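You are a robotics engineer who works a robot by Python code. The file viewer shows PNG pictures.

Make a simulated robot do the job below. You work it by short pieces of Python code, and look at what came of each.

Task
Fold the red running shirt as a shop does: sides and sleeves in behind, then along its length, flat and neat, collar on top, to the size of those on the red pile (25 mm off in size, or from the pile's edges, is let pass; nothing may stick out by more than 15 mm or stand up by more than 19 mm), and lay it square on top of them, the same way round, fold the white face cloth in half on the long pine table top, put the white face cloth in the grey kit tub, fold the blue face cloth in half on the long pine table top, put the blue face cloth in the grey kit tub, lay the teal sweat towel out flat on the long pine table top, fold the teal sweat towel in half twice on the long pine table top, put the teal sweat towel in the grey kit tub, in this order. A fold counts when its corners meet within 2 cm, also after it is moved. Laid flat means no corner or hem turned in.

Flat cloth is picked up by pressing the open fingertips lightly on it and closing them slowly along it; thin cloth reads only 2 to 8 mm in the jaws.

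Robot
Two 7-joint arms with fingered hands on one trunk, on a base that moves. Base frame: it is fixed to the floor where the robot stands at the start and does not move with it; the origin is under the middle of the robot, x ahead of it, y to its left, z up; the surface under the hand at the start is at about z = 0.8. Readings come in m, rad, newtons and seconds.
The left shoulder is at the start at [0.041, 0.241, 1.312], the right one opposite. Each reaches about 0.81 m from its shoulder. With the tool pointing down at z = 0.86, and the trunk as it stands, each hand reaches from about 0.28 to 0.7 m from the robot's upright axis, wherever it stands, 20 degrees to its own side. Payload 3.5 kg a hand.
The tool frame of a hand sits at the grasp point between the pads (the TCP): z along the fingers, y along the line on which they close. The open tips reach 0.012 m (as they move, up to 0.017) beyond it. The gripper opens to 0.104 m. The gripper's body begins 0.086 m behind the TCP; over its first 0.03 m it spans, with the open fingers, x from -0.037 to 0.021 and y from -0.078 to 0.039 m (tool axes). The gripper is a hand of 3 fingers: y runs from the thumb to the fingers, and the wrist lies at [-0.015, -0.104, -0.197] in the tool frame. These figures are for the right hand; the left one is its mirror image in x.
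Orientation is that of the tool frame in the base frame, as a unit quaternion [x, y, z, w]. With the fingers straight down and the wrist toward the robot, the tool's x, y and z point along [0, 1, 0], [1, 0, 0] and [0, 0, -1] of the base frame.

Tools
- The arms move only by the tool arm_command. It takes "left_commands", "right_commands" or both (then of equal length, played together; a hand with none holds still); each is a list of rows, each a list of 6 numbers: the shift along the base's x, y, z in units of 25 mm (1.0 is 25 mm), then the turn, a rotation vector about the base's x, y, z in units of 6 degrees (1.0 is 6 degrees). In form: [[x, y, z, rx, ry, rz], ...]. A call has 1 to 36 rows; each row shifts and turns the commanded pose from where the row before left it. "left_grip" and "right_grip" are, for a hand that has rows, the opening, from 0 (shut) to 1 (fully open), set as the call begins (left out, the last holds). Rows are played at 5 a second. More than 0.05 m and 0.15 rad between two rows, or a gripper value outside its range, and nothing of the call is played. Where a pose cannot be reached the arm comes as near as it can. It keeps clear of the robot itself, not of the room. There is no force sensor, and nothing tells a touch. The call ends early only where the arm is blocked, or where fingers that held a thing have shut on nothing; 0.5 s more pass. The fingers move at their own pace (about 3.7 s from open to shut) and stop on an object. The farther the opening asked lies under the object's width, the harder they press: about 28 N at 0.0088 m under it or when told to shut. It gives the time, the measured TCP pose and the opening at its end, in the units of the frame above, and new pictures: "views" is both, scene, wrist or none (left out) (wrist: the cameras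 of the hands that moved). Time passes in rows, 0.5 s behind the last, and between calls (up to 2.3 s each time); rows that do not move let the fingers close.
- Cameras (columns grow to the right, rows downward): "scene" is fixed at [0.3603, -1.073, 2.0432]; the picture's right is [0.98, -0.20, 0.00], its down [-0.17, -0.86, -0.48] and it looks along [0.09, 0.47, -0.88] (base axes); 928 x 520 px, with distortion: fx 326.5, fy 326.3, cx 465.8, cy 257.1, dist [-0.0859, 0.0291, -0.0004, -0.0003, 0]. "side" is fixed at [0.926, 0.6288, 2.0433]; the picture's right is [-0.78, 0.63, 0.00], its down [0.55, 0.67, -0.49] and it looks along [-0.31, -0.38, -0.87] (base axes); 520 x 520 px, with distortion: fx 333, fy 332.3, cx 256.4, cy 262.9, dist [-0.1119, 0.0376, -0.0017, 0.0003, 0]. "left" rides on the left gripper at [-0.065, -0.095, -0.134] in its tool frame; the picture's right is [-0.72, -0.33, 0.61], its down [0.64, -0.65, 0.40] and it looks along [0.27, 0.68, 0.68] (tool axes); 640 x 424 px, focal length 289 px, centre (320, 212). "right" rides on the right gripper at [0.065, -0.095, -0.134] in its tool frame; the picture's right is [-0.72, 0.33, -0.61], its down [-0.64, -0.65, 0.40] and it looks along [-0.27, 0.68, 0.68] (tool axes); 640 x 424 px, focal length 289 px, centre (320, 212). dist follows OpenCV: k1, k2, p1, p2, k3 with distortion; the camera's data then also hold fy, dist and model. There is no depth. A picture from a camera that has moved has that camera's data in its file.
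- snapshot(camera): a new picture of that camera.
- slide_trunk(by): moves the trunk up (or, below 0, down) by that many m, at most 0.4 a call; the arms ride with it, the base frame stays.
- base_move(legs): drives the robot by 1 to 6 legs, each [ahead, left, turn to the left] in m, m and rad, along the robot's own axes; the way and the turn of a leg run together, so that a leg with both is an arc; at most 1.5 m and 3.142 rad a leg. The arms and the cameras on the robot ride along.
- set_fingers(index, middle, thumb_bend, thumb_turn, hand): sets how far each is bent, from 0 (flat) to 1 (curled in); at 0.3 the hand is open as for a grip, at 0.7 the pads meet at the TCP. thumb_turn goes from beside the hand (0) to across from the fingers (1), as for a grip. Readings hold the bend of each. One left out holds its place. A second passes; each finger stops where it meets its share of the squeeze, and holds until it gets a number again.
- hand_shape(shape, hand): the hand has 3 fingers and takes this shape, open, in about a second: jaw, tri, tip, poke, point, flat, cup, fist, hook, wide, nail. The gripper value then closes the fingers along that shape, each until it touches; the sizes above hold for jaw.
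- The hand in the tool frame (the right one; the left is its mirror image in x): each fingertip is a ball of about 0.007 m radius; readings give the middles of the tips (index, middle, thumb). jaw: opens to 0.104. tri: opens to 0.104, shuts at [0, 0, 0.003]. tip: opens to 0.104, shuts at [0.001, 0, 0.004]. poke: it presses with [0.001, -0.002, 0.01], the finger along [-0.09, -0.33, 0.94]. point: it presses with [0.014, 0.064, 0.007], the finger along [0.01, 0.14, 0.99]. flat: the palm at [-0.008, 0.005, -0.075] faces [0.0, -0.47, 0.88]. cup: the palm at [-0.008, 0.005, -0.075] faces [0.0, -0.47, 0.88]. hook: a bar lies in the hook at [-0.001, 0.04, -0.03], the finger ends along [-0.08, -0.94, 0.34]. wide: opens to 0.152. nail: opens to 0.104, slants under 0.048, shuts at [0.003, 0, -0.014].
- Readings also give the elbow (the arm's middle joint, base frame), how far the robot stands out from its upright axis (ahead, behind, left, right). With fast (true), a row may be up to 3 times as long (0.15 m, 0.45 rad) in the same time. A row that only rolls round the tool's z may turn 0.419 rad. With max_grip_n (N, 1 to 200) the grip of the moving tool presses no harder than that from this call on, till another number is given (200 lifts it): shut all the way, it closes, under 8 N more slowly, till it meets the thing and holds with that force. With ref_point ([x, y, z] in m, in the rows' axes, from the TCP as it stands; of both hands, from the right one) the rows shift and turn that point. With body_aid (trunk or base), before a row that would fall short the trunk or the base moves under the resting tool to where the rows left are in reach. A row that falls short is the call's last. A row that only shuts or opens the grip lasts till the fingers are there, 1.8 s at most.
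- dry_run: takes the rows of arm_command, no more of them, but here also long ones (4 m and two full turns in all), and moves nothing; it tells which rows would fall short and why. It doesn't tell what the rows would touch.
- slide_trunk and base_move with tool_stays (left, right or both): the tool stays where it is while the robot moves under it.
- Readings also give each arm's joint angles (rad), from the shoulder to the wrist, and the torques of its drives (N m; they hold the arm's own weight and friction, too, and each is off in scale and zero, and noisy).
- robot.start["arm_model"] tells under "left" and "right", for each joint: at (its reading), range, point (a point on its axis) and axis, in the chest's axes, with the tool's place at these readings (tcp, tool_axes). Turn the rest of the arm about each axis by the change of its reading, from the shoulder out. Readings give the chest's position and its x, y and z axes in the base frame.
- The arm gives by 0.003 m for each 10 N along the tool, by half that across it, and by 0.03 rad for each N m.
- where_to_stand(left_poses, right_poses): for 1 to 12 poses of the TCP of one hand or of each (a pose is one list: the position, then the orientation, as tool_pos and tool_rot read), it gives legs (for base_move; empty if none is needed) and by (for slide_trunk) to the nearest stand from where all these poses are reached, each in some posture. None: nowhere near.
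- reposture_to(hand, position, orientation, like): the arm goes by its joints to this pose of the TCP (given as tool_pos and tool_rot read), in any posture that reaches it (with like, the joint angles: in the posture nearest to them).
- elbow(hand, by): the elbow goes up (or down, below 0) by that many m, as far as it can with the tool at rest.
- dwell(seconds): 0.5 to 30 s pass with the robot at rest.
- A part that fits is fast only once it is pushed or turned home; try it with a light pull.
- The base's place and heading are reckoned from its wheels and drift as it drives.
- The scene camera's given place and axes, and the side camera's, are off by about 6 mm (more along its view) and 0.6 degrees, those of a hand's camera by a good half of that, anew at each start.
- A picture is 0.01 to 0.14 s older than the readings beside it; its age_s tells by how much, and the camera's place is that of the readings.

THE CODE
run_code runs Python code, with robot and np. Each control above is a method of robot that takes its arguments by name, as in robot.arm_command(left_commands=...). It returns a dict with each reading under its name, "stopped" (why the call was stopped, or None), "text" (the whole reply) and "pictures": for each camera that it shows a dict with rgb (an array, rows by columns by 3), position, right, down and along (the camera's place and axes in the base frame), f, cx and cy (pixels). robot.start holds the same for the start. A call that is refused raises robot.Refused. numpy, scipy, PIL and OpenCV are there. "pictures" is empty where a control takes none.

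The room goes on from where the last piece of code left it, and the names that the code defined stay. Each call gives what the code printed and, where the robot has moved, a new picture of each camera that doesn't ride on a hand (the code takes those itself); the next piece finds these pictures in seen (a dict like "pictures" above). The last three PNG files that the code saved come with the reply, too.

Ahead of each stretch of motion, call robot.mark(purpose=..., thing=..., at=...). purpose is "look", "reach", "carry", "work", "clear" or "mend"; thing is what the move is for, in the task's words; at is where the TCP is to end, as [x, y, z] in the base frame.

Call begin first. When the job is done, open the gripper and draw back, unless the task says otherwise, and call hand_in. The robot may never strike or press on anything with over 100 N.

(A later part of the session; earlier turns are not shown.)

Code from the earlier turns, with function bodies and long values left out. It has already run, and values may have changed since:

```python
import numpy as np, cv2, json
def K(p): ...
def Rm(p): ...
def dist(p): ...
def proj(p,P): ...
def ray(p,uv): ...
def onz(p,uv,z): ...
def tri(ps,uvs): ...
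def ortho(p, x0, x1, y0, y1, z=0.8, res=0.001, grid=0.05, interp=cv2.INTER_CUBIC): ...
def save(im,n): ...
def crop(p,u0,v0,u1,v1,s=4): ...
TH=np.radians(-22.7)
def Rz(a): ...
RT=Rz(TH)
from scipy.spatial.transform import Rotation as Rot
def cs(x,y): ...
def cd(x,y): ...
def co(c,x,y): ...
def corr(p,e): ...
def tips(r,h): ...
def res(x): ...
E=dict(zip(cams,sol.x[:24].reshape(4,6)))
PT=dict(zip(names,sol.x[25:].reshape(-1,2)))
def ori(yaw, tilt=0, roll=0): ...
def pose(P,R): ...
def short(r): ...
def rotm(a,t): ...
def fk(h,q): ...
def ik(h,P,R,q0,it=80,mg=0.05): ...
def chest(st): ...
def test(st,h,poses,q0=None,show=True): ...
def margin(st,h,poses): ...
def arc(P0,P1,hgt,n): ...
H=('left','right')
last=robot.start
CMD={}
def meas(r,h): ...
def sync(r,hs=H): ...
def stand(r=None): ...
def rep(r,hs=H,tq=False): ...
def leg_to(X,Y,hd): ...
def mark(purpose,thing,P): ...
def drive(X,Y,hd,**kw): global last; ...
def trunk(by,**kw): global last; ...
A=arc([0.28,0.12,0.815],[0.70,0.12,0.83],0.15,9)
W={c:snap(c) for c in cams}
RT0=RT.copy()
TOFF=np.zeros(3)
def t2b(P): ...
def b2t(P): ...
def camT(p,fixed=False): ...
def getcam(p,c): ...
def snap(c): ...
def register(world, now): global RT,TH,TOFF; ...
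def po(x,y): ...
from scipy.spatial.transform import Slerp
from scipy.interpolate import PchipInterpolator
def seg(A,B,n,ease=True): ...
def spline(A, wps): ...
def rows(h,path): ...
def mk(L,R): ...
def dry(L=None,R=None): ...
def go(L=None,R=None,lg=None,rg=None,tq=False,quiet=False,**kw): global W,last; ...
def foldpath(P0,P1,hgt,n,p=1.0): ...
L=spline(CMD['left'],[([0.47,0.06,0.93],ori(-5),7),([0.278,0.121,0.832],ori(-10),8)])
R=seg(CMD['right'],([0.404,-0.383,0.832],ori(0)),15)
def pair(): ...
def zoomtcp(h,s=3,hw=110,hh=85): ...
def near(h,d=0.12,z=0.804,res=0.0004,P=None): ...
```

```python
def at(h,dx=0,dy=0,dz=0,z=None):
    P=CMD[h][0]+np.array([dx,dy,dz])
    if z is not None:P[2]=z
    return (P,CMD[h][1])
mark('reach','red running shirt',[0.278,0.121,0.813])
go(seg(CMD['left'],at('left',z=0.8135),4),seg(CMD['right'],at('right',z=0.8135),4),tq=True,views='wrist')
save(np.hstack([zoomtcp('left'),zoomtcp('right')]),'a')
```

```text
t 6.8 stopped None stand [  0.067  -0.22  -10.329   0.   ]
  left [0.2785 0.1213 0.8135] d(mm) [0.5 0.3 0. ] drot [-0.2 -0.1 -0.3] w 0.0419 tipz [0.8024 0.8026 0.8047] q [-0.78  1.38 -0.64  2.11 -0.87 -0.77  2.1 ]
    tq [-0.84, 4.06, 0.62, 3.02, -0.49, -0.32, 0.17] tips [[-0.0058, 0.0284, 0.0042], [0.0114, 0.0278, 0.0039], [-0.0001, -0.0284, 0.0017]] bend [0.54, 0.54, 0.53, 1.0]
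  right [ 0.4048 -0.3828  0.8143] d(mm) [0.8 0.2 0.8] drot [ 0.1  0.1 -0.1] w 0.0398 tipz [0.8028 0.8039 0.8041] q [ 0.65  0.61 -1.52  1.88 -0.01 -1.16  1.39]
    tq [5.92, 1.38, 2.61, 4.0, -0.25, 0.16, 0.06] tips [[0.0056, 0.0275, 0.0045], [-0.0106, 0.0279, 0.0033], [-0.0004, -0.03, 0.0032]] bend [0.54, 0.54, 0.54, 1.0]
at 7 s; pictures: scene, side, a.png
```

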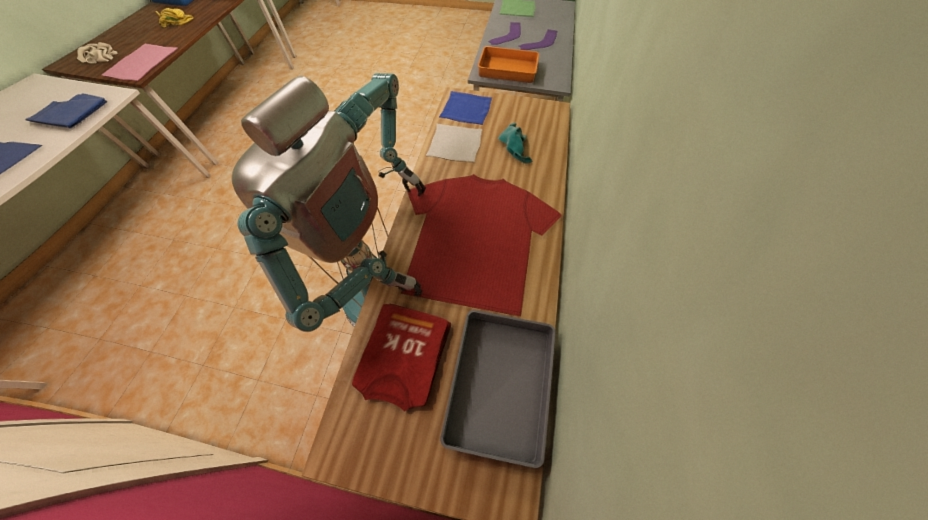

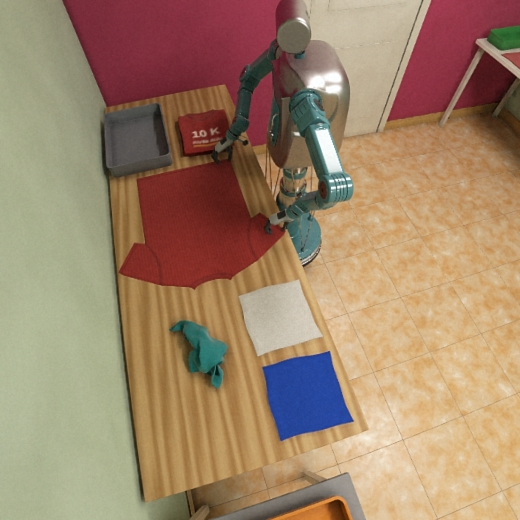

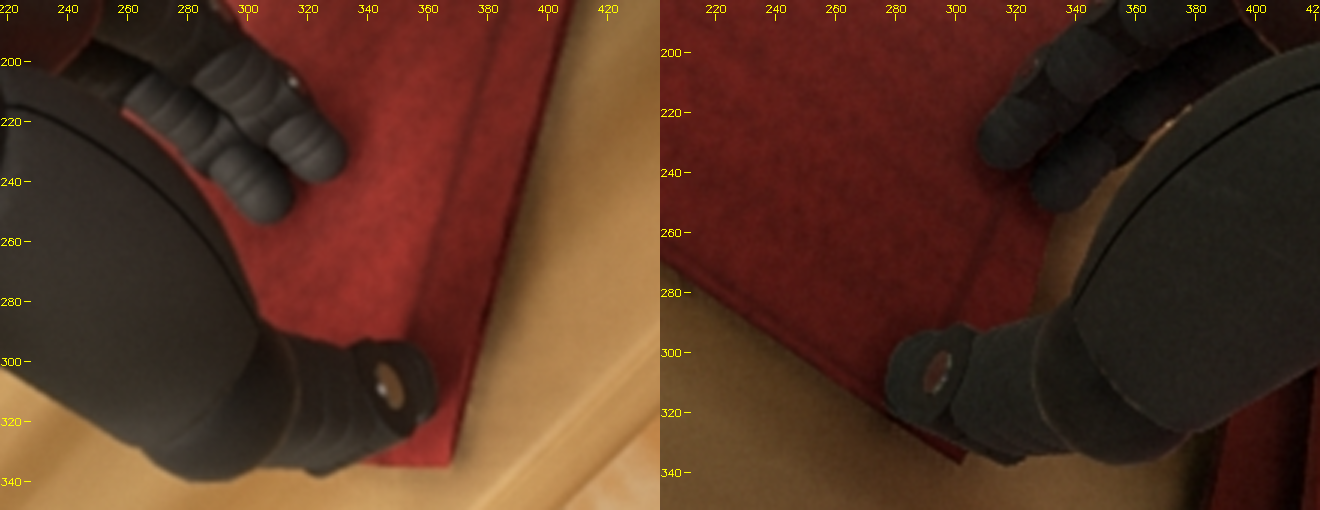

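```python
def closing(h,shift,z,n=7,hold=3):
    P,R=CMD[h];y=R[:,1].copy();y[2]=0;y/=np.linalg.norm(y)
    out=[]
    for i in range(1,n+1):
        Q=P+y*shift*i/n;Q[2]=P[2]+(z-P[2])*min(1,i);out.append((Q,R))
    return out+[out[-1]]*hold
mark('work','red running shirt',[0.294,0.118,0.8125])
go(closing('left',0.016,0.8122),closing('right',0.016,0.8125),lg=0,rg=0,tq=True,views='wrist')
save(np.hstack([zoomtcp('left'),zoomtcp('right')]),'a');save(pair(),'b')
```

```text
t 9.3 stopped None stand [  0.067  -0.22  -10.329   0.   ]
  left [0.2935 0.1181 0.8131] d(mm) [-0.3 -0.2  0.9] drot [-0.2 -0.1 -0.2] w 0.0 tipz [0.8    0.8018 0.802 ] q [-0.74  1.37 -0.63  2.11 -0.8  -0.74  2.04]
    tq [-1.08, 4.26, 0.76, 2.39, -0.32, -0.17, 0.11] tips [[-0.0066, 0.0033, 0.0061], [0.0105, 0.0028, 0.0043], [0.0003, -0.0081, 0.0041]] bend [0.7, 0.71, 0.7, 1.0]
  right [ 0.4202 -0.3827  0.814 ] d(mm) [0.2 0.3 1.5] drot [ 0.1 -0.1  0. ] w 0.0 tipz [0.8025 0.8024 0.8028] q [ 0.67  0.59 -1.5   1.84  0.02 -1.13  1.36]
    tq [6.46, 1.97, 2.69, 2.94, -0.09, 0.03, -0.03] tips [[0.0063, 0.0028, 0.0045], [-0.0098, 0.0043, 0.0046], [0.0003, -0.0119, 0.0042]] bend [0.7, 0.71, 0.69, 1.0]
at 10 s; pictures: scene, side, a.png, b.png
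```

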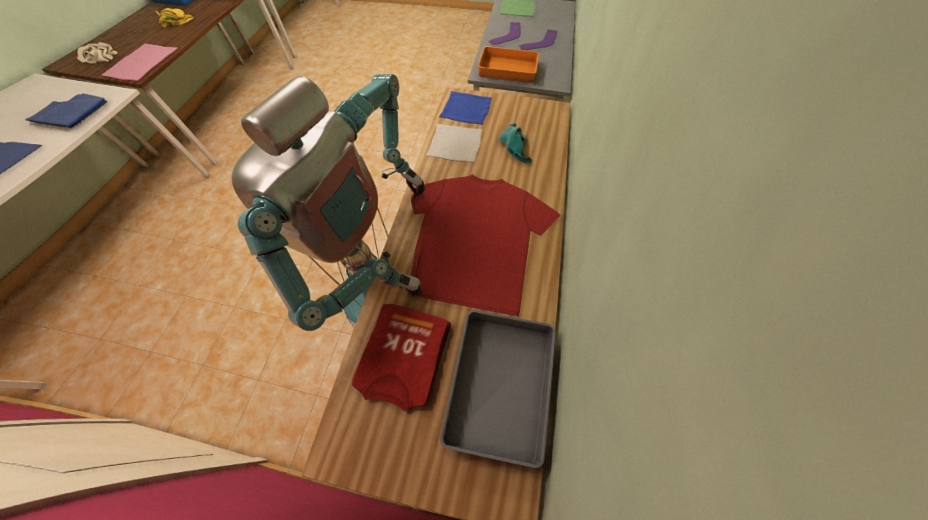

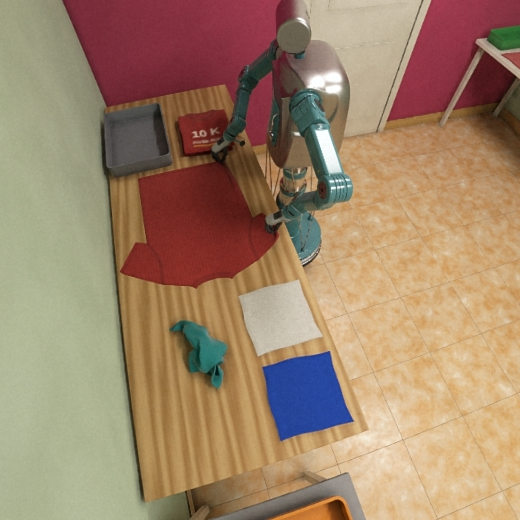

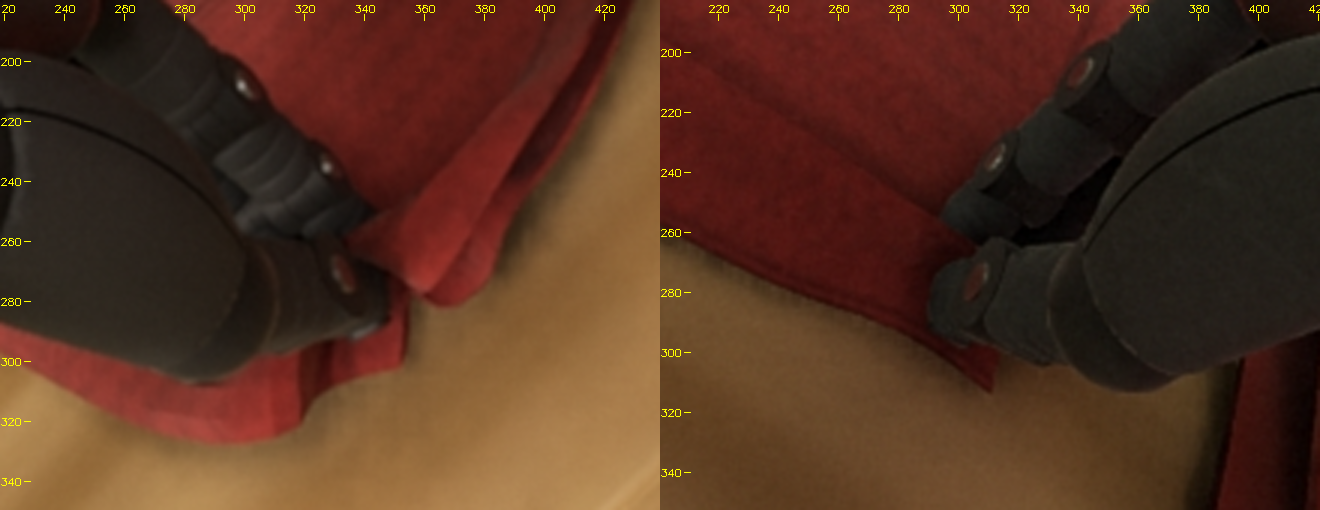

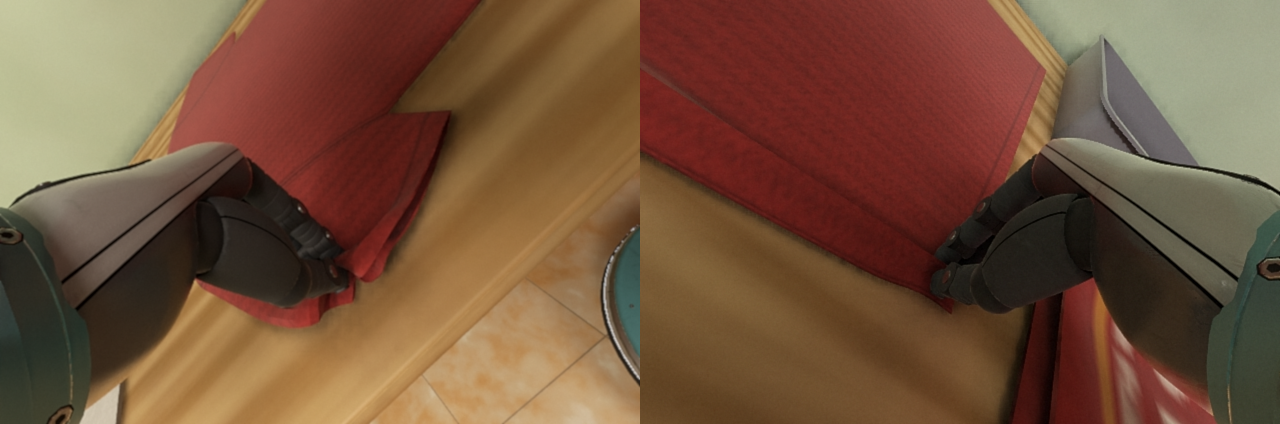

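```python
mark('work','red running shirt',[0.35,0.12,0.87])
go(seg(CMD['left'],([0.345,0.12,0.872],ori(-10,-5)),6),seg(CMD['right'],([0.432,-0.383,0.842],ori(0)),6),tq=True,views='both')
def both(x0,x1,y0,y1,z=0.804,res=0.001,grid=0.05,cs=('scene','side'),ax=0):
    return np.concatenate([ortho(W[c],x0,x1,y0,y1,z=z,res=res,grid=grid) for c in cs],axis=ax)
W['scene']=snap('scene');W['side']=snap('side')
save(pair(),'a');save(both(0.2,1.02,-0.48,0.36,ax=1,res=0.0011),'b')
```

```text
t 12.2 stopped None stand [  0.067  -0.22  -10.329   0.   ]
  left [0.3446 0.1193 0.872 ] d(mm) [-0.4 -0.7  0. ] drot [ 0.  -0.2 -0. ] w 0.0 tipz [0.8586 0.8606 0.8616] q [-0.67  1.69 -0.56  2.28 -0.43 -0.73  2.01]
    tq [3.76, 4.69, 2.15, 2.48, -0.45, -0.34, 0.08] tips [[-0.0066, 0.0033, 0.0061], [0.0086, 0.0026, 0.0042], [0.0003, -0.0081, 0.0041]] bend [0.7, 0.71, 0.7, 1.0]
  right [ 0.4326 -0.3837  0.8418] d(mm) [ 0.6 -0.7 -0.2] drot [ 0.1 -0.1  0. ] w 0.0 tipz [0.8313 0.8304 0.8306] q [ 0.73  0.61 -1.49  1.9   0.09 -1.18  1.34]
    tq [8.09, 0.79, 3.8, 3.73, -0.49, 0.14, 0.0] tips [[0.0058, 0.0021, 0.0035], [-0.0092, 0.0038, 0.0044], [0.0003, -0.0119, 0.0042]] bend [0.7, 0.71, 0.69, 1.0]
at 13 s; pictures: scene, side, a.png, b.png
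```

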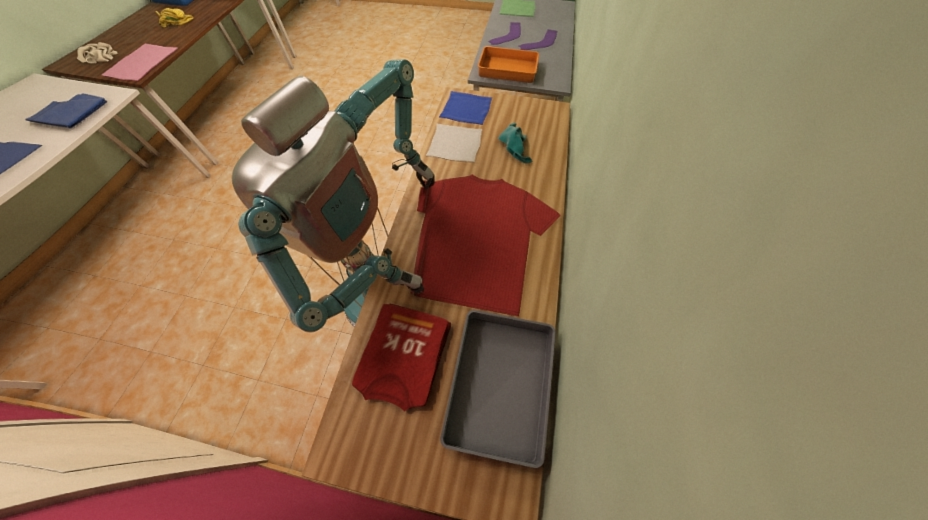

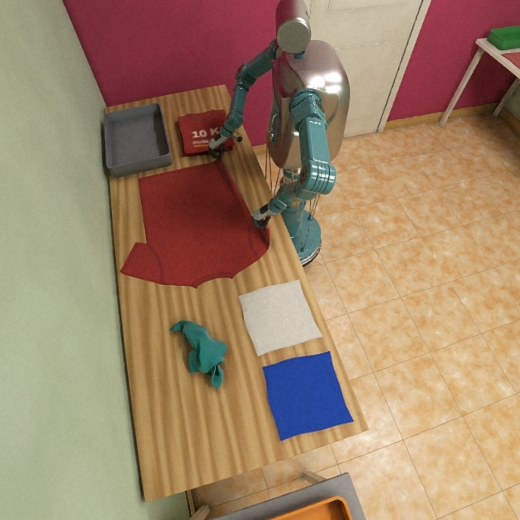

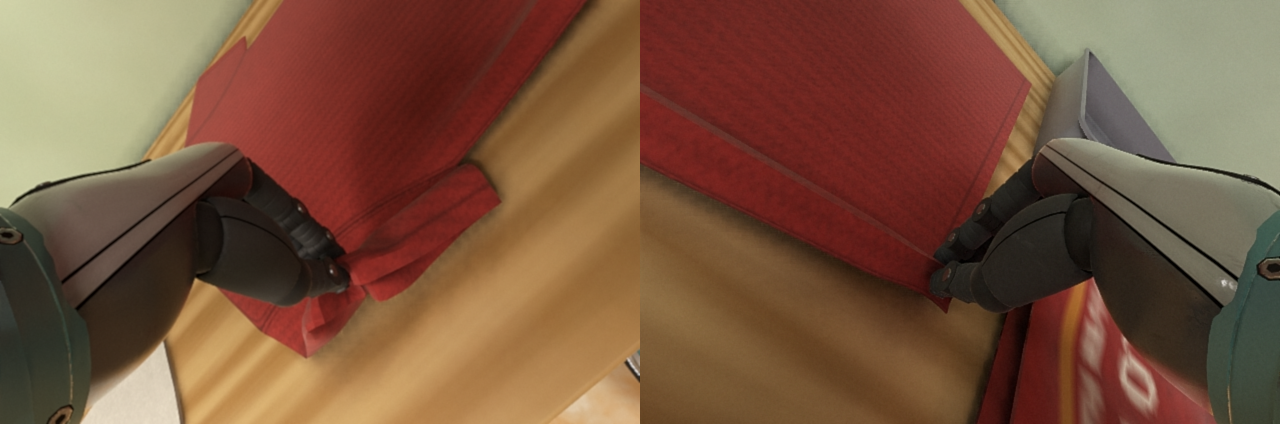

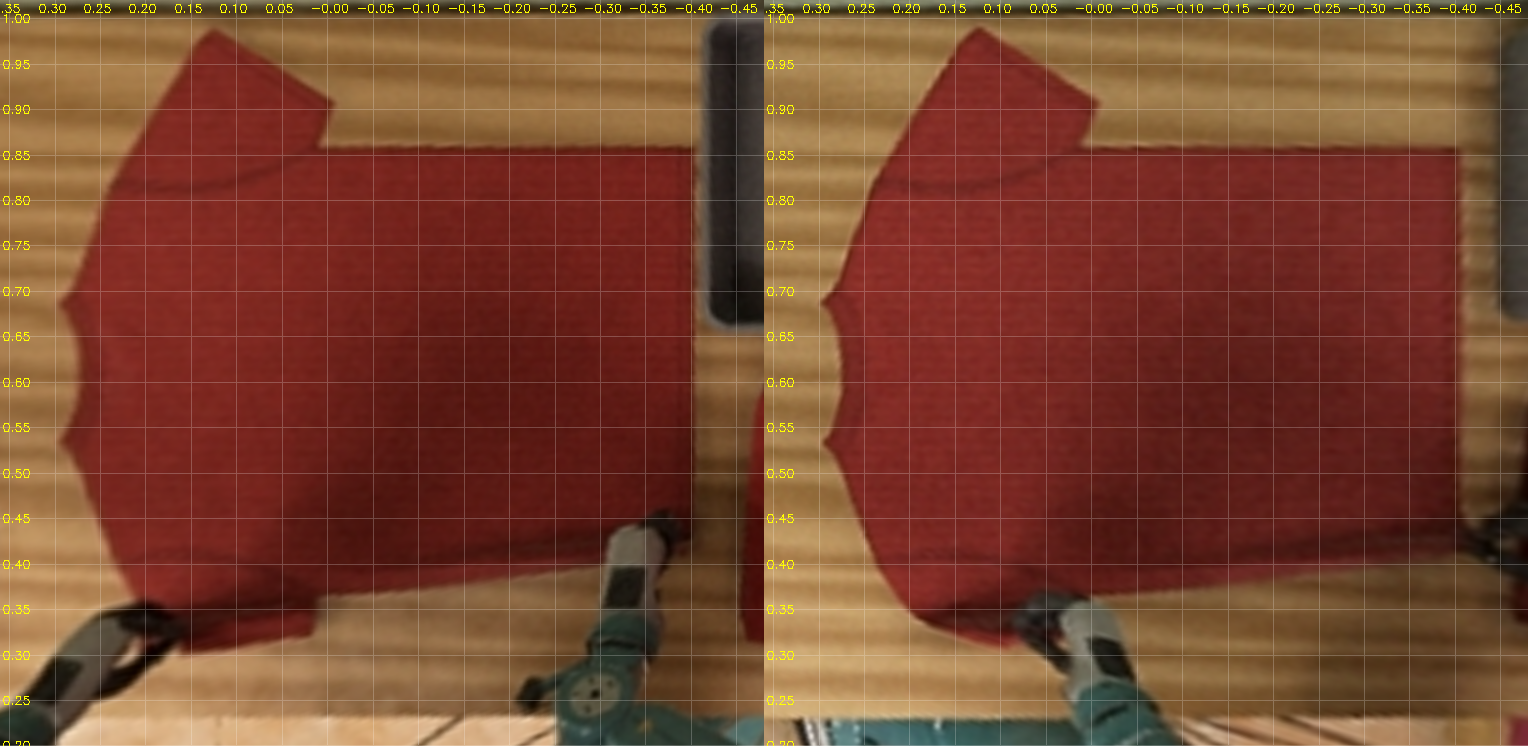

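```python
mark('work','red running shirt',[0.63,0.116,0.875])
L=spline(CMD['left'],[([0.40,0.119,0.925],ori(-10,-8),3),([0.475,0.118,0.965],ori(-10,-8),3),([0.56,0.117,0.95],ori(-10,-8),3),([0.632,0.116,0.88],ori(-10,-8),5)])
R=spline(CMD['right'],[([0.452,-0.384,0.856],ori(0,-4),3),([0.4745,-0.385,0.862],ori(0,-10),3),([0.50,-0.385,0.857],ori(0,-15),3),([0.522,-0.385,0.842],ori(0,-20),5)])
r=dry(L,R)
if 'fall short' not in r['text']:
    go(L,R,views='both');W['side']=snap('side')
    save(pair(),'a');save(both(0.3,1.02,-0.48,0.36,ax=1,res=0.0011),'b')
```

```text
every row is in reach
left fingertips at the last pose, as now bent (base frame): [[0.624, -0.141, 0.875], [0.631, -0.127, 0.876], [0.617, -0.129, 0.877]]
right fingertips at the last pose, as now bent (base frame): [[0.337, -0.552, 0.837], [0.333, -0.567, 0.837], [0.323, -0.553, 0.842]]
t 16.9 stopped None stand [  0.067  -0.22  -10.329  -0.   ]
  left [0.632  0.116  0.8801] d(mm) [-0.  -0.   0.1] drot [ 0.2 -0.3  0. ] w 0.0 tipz [0.8666 0.8686 0.8701] q [ 0.48  0.9  -0.54  1.38  0.87 -0.95  0.22]
  right [ 0.5221 -0.3856  0.8421] d(mm) [ 0.1 -0.6  0.1] drot [-0.1 -0.3 -0.2] w 0.0 tipz [0.8311 0.8297 0.8352] q [ 0.98  0.33 -1.4   1.29  0.76 -1.15  0.87]
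at 17 s; pictures: scene, side, a.png, b.png
```

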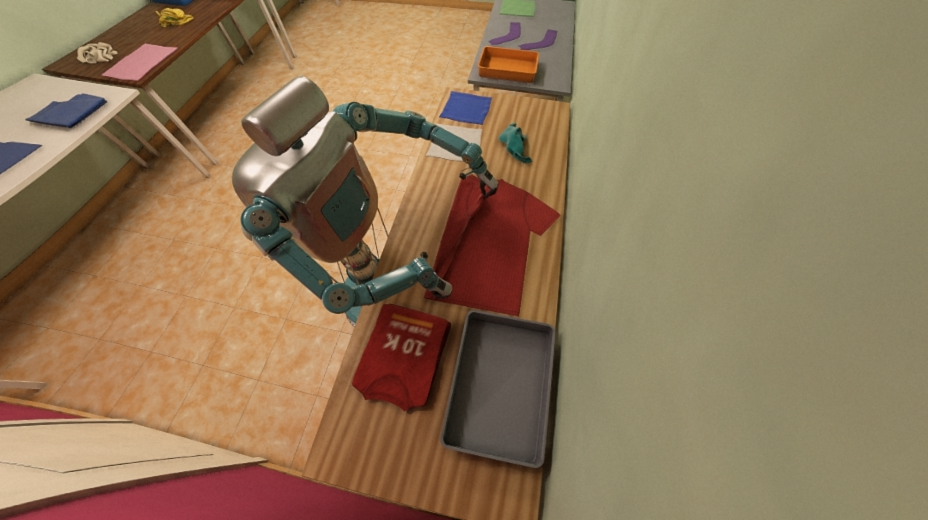

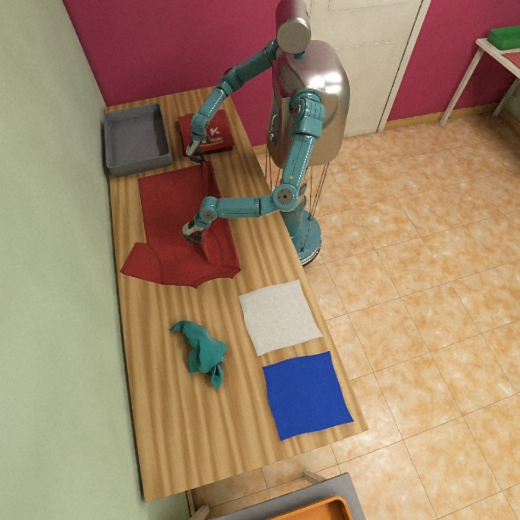

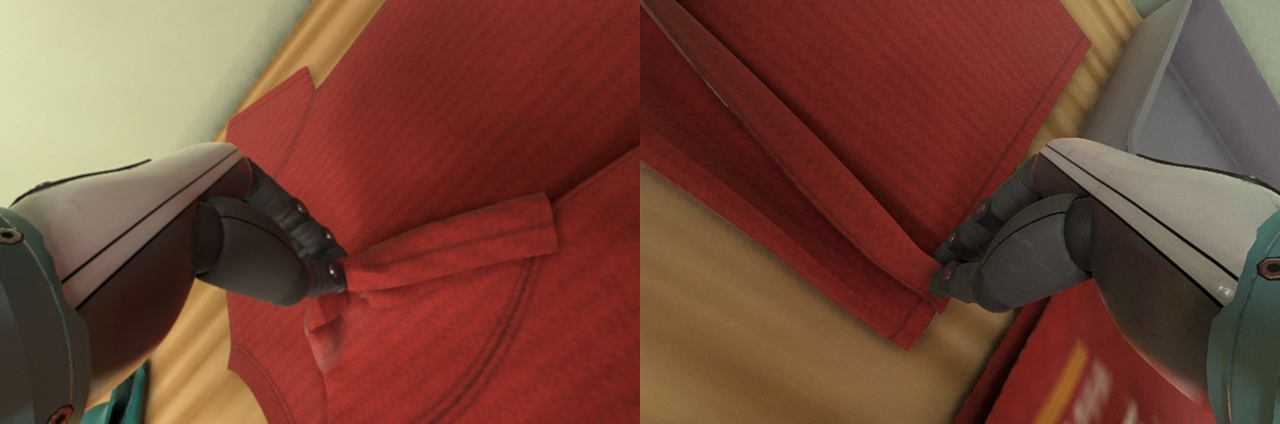

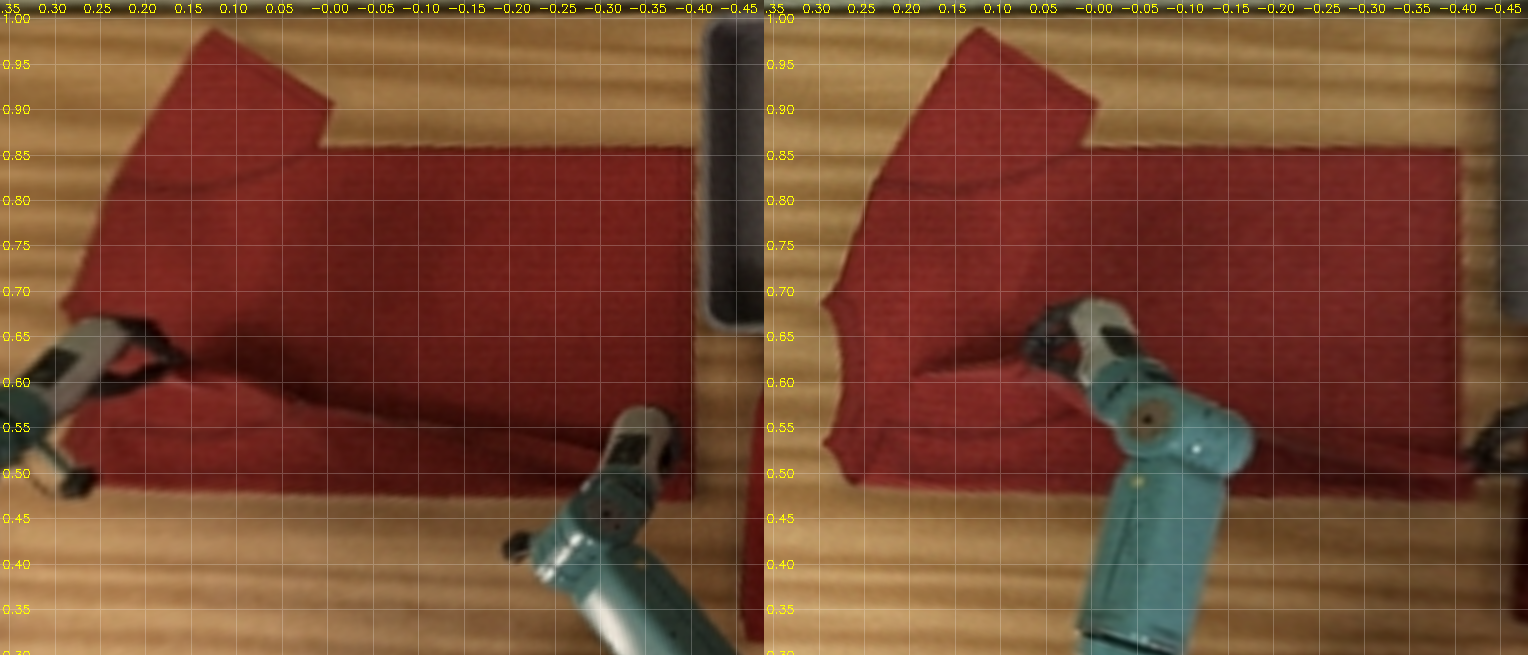

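```python
mark('work','red running shirt',[0.648,0.116,0.83])
go(seg(CMD['left'],([0.648,0.116,0.832],ori(-10,-8)),5),seg(CMD['right'],([0.531,-0.385,0.828],ori(0,-20)),5))
mark('clear','red running shirt',[0.66,0.116,0.89])
L=spline(CMD['left'],[([0.662,0.115,0.836],ori(-10,-8),4),([0.665,0.115,0.885],ori(-10,0),4)])
R=spline(CMD['right'],[([0.545,-0.385,0.834],ori(0,-20),4),([0.55,-0.385,0.88],ori(0,-5),4)])
go(L,R,lg=0.4,rg=0.4,views='both');W['side']=snap('side')
save(pair(),'a');save(both(0.3,1.02,-0.48,0.36,ax=1,res=0.0011),'b')
```

```text
t 18.9 stopped None stand [  0.067  -0.22  -10.329  -0.   ]
  left [0.6483 0.1158 0.8324] d(mm) [ 0.3 -0.2  0.4] drot [ 0.2 -0.3  0. ] w 0.0 tipz [0.8189 0.8209 0.8224] q [ 0.54  0.78 -0.57  1.13  0.87 -0.83  0.09]
  right [ 0.5315 -0.3856  0.8279] d(mm) [ 0.5 -0.6 -0.1] drot [-0.1 -0.3 -0.2] w 0.0 tipz [0.8169 0.8155 0.821 ] q [ 0.97  0.28 -1.4   1.19  0.76 -1.1   0.83]
t 20.9 stopped None stand [ 6.7000e-02 -2.2000e-01 -1.0329e+01 -1.0000e-03]
  left [0.6657 0.1151 0.8855] d(mm) [0.7 0.1 0.5] drot [0. 0. 0.] w 0.0421 tipz [0.8748 0.8745 0.8755] q [ 0.48  0.86 -0.51  1.32  0.84 -0.81  0.18]
  right [ 0.5508 -0.3853  0.8796] d(mm) [ 0.8 -0.3 -0.4] drot [ 0.2 -0.2 -0.2] w 0.0408 tipz [0.8663 0.8659 0.8726] q [ 0.98  0.42 -1.41  1.5   0.51 -1.1   1.06]
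at 21 s; pictures: scene, side, a.png, b.png
```

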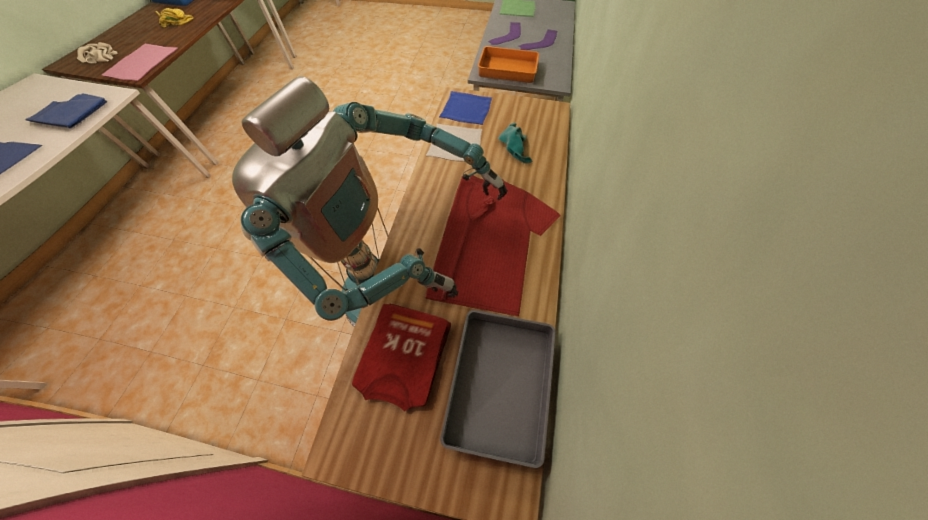

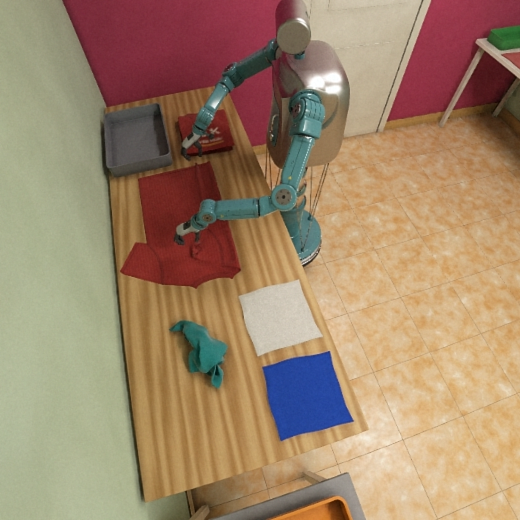

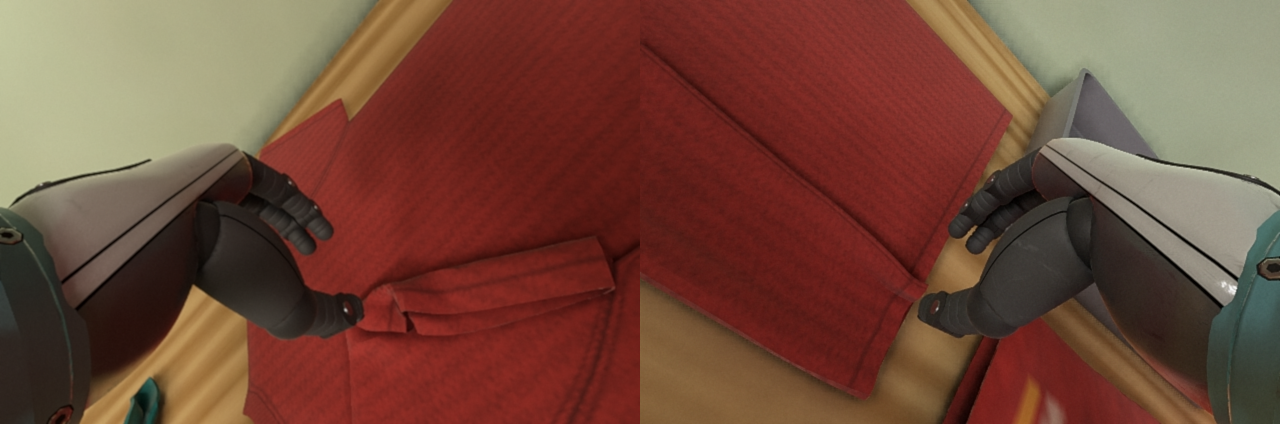

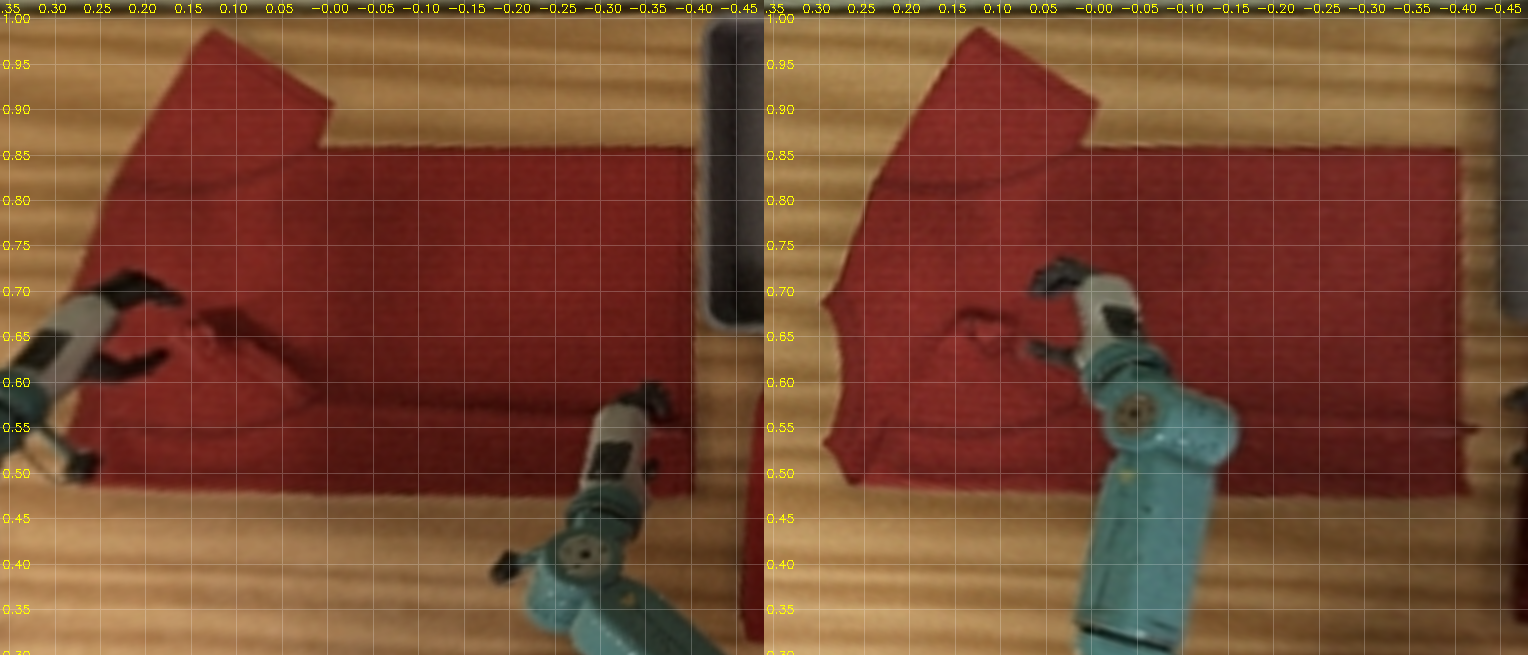

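```python
save(crop(W['left'],320,200,640,424,4),'a')
save(crop(W['right'],60,150,340,424,4),'b')
save(np.hstack([crop(W['scene'],455,175,515,235,10),crop(W['side'],170,220,230,280,10)]),'c')
```

```text
at 21 s; pictures: a.png, b.png, c.png
```

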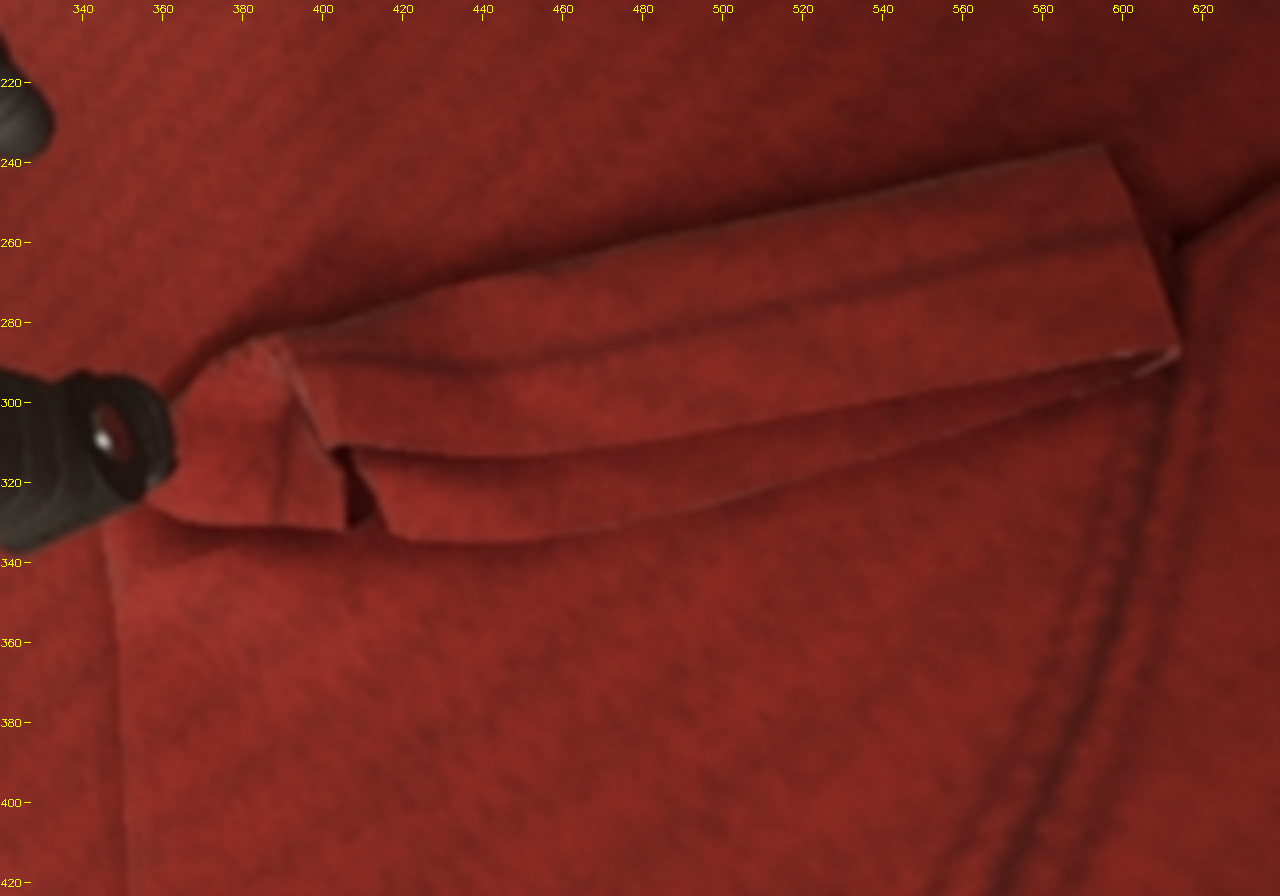

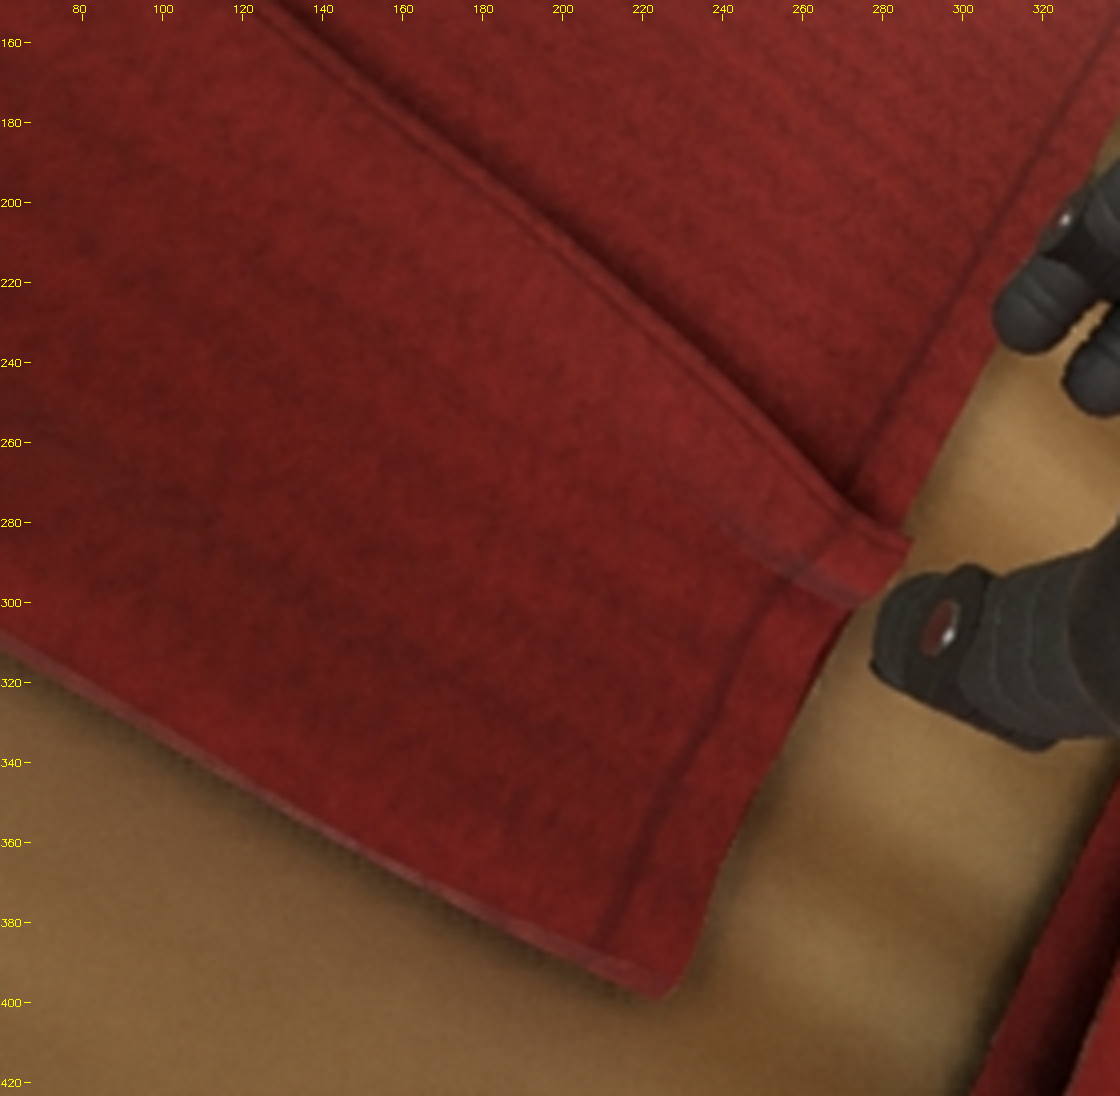

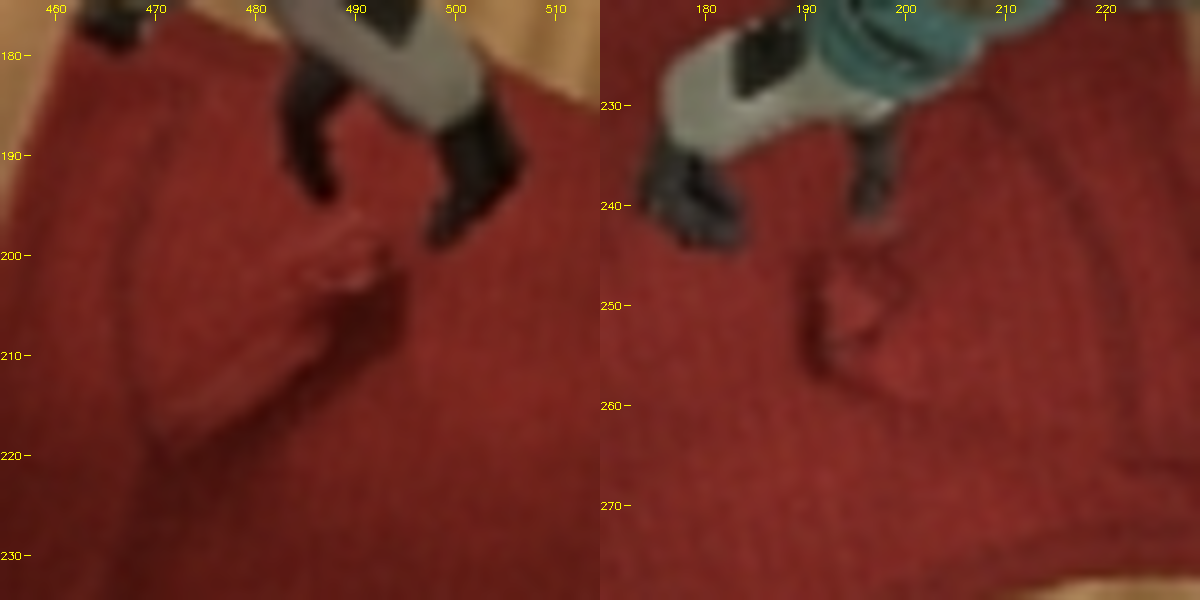

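```python
Wl1=W['left']
save(np.hstack([ortho(W['left'],0.52,0.76,-0.04,0.2,z=z,res=0.0004,grid=0.02) for z in(0.81,0.825)]),'a')
save(np.hstack([ortho(W[c],0.52,0.76,-0.04,0.2,z=0.82,res=0.0004,grid=0.02) for c in('scene','side')]),'b')
for nm,uv in dict(tip=(406,331),lowc=(614,287),foldlow=(595,236),foldtop=(388,283),e1=(450,313),e2=(450,334),arm=(613,262)).items():
    print(nm,[np.round(onz(W['left'],uv,z)[0][:2],3) for z in(0.81,0.82,0.83)])
```

```text
tip [array([0.635, 0.122]), array([0.631, 0.119]), array([0.627, 0.117])]
lowc [array([0.579, 0.02 ]), array([0.578, 0.022]), array([0.577, 0.024])]
foldlow [array([0.6  , 0.001]), array([0.598, 0.004]), array([0.596, 0.008])]
foldtop [array([0.67 , 0.109]), array([0.665, 0.107]), array([0.659, 0.105])]
e1 [array([0.623, 0.09 ]), array([0.62 , 0.089]), array([0.617, 0.088])]
e2 [array([0.614, 0.1  ]), array([0.612, 0.098]), array([0.609, 0.097])]
arm [array([0.586, 0.009]), array([0.585, 0.012]), array([0.584, 0.015])]
at 21 s; pictures: a.png, b.png
```

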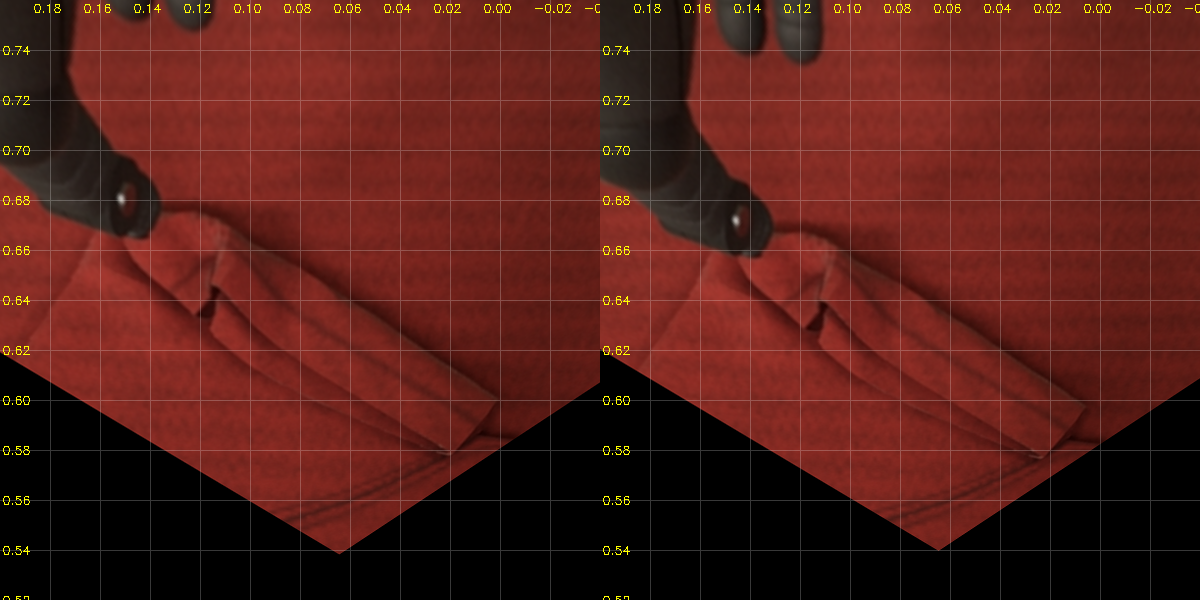

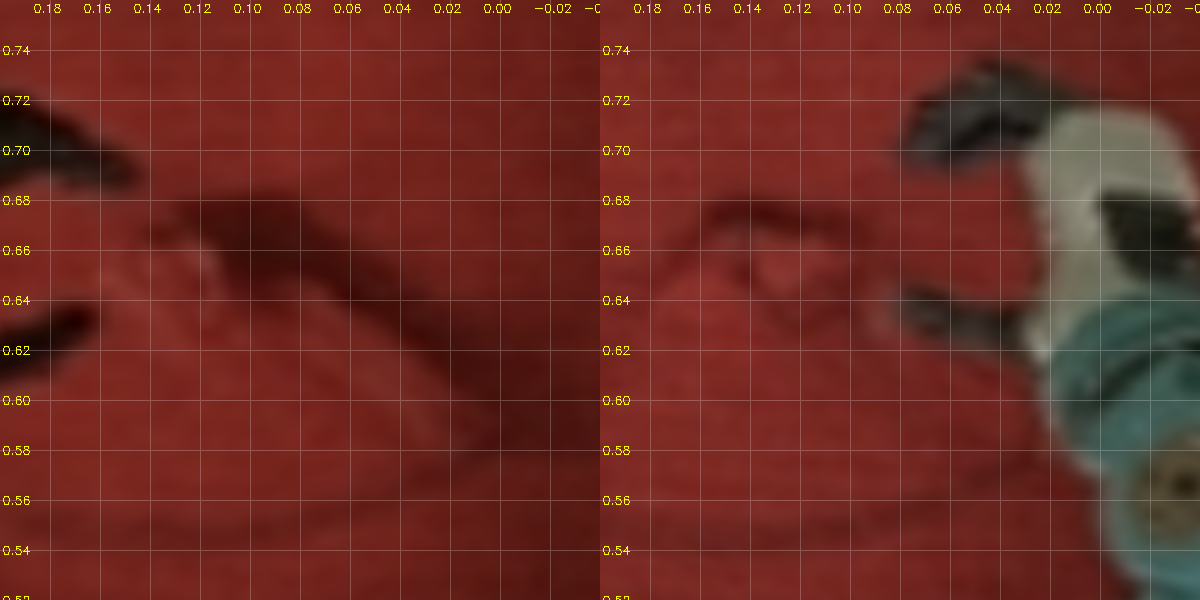

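```python
d=np.array([np.cos(np.radians(-20)),np.sin(np.radians(-20)),0])
a=np.array([0.585,0.110,0.8265])-0.028*d;b=a+0.125*d
mark('mend','red running shirt',b)
Rb=ori(-20,-5)
L=spline(CMD['left'],[(a+[0.02,0,0.03],Rb,4),(a,Rb,4)]);L+=seg(L[-1],(b,Rb),10);L+=seg(L[-1],(b+[-0.015,0.03,0.05],ori(-15,0)),4)
R=seg(CMD['right'],([0.548,-0.33,0.85],ori(0,-2)),12)
r=dry(L,R)
if 'fall short' not in r['text']:
    go(L,R,rg=0.9,views='both');W['side']=snap('side')
    save(pair(),'a');save(both(0.3,1.02,-0.48,0.36,ax=1,res=0.0011),'b')
```

```text
every row is in reach
left fingertips at the last pose, as now bent (base frame): [[0.667, -0.175, 0.873], [0.677, -0.161, 0.873], [0.625, -0.136, 0.874]]
right fingertips at the last pose, as now bent (base frame): [[0.407, -0.521, 0.845], [0.401, -0.537, 0.844], [0.352, -0.505, 0.848]]
t 25.8 stopped None stand [  0.067  -0.22  -10.443   0.   ]
  left [0.6612 0.1064 0.8768] d(mm) [ 0.1 -0.4  0.3] drot [ 0.2 -0.1 -0.2] w 0.0421 tipz [0.8661 0.8658 0.8668] q [ 0.49  0.87 -0.55  1.3   0.92 -0.76  0.06]
  right [ 0.5485 -0.3306  0.8495] d(mm) [ 0.5 -0.6 -0.5] drot [-0.2 -0.1 -0.2] w 0.091 tipz [0.8365 0.837  0.8426] q [ 0.91  0.26 -1.44  1.39  0.33 -1.09  1.16]
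at 26 s; pictures: scene, side, a.png, b.png
```

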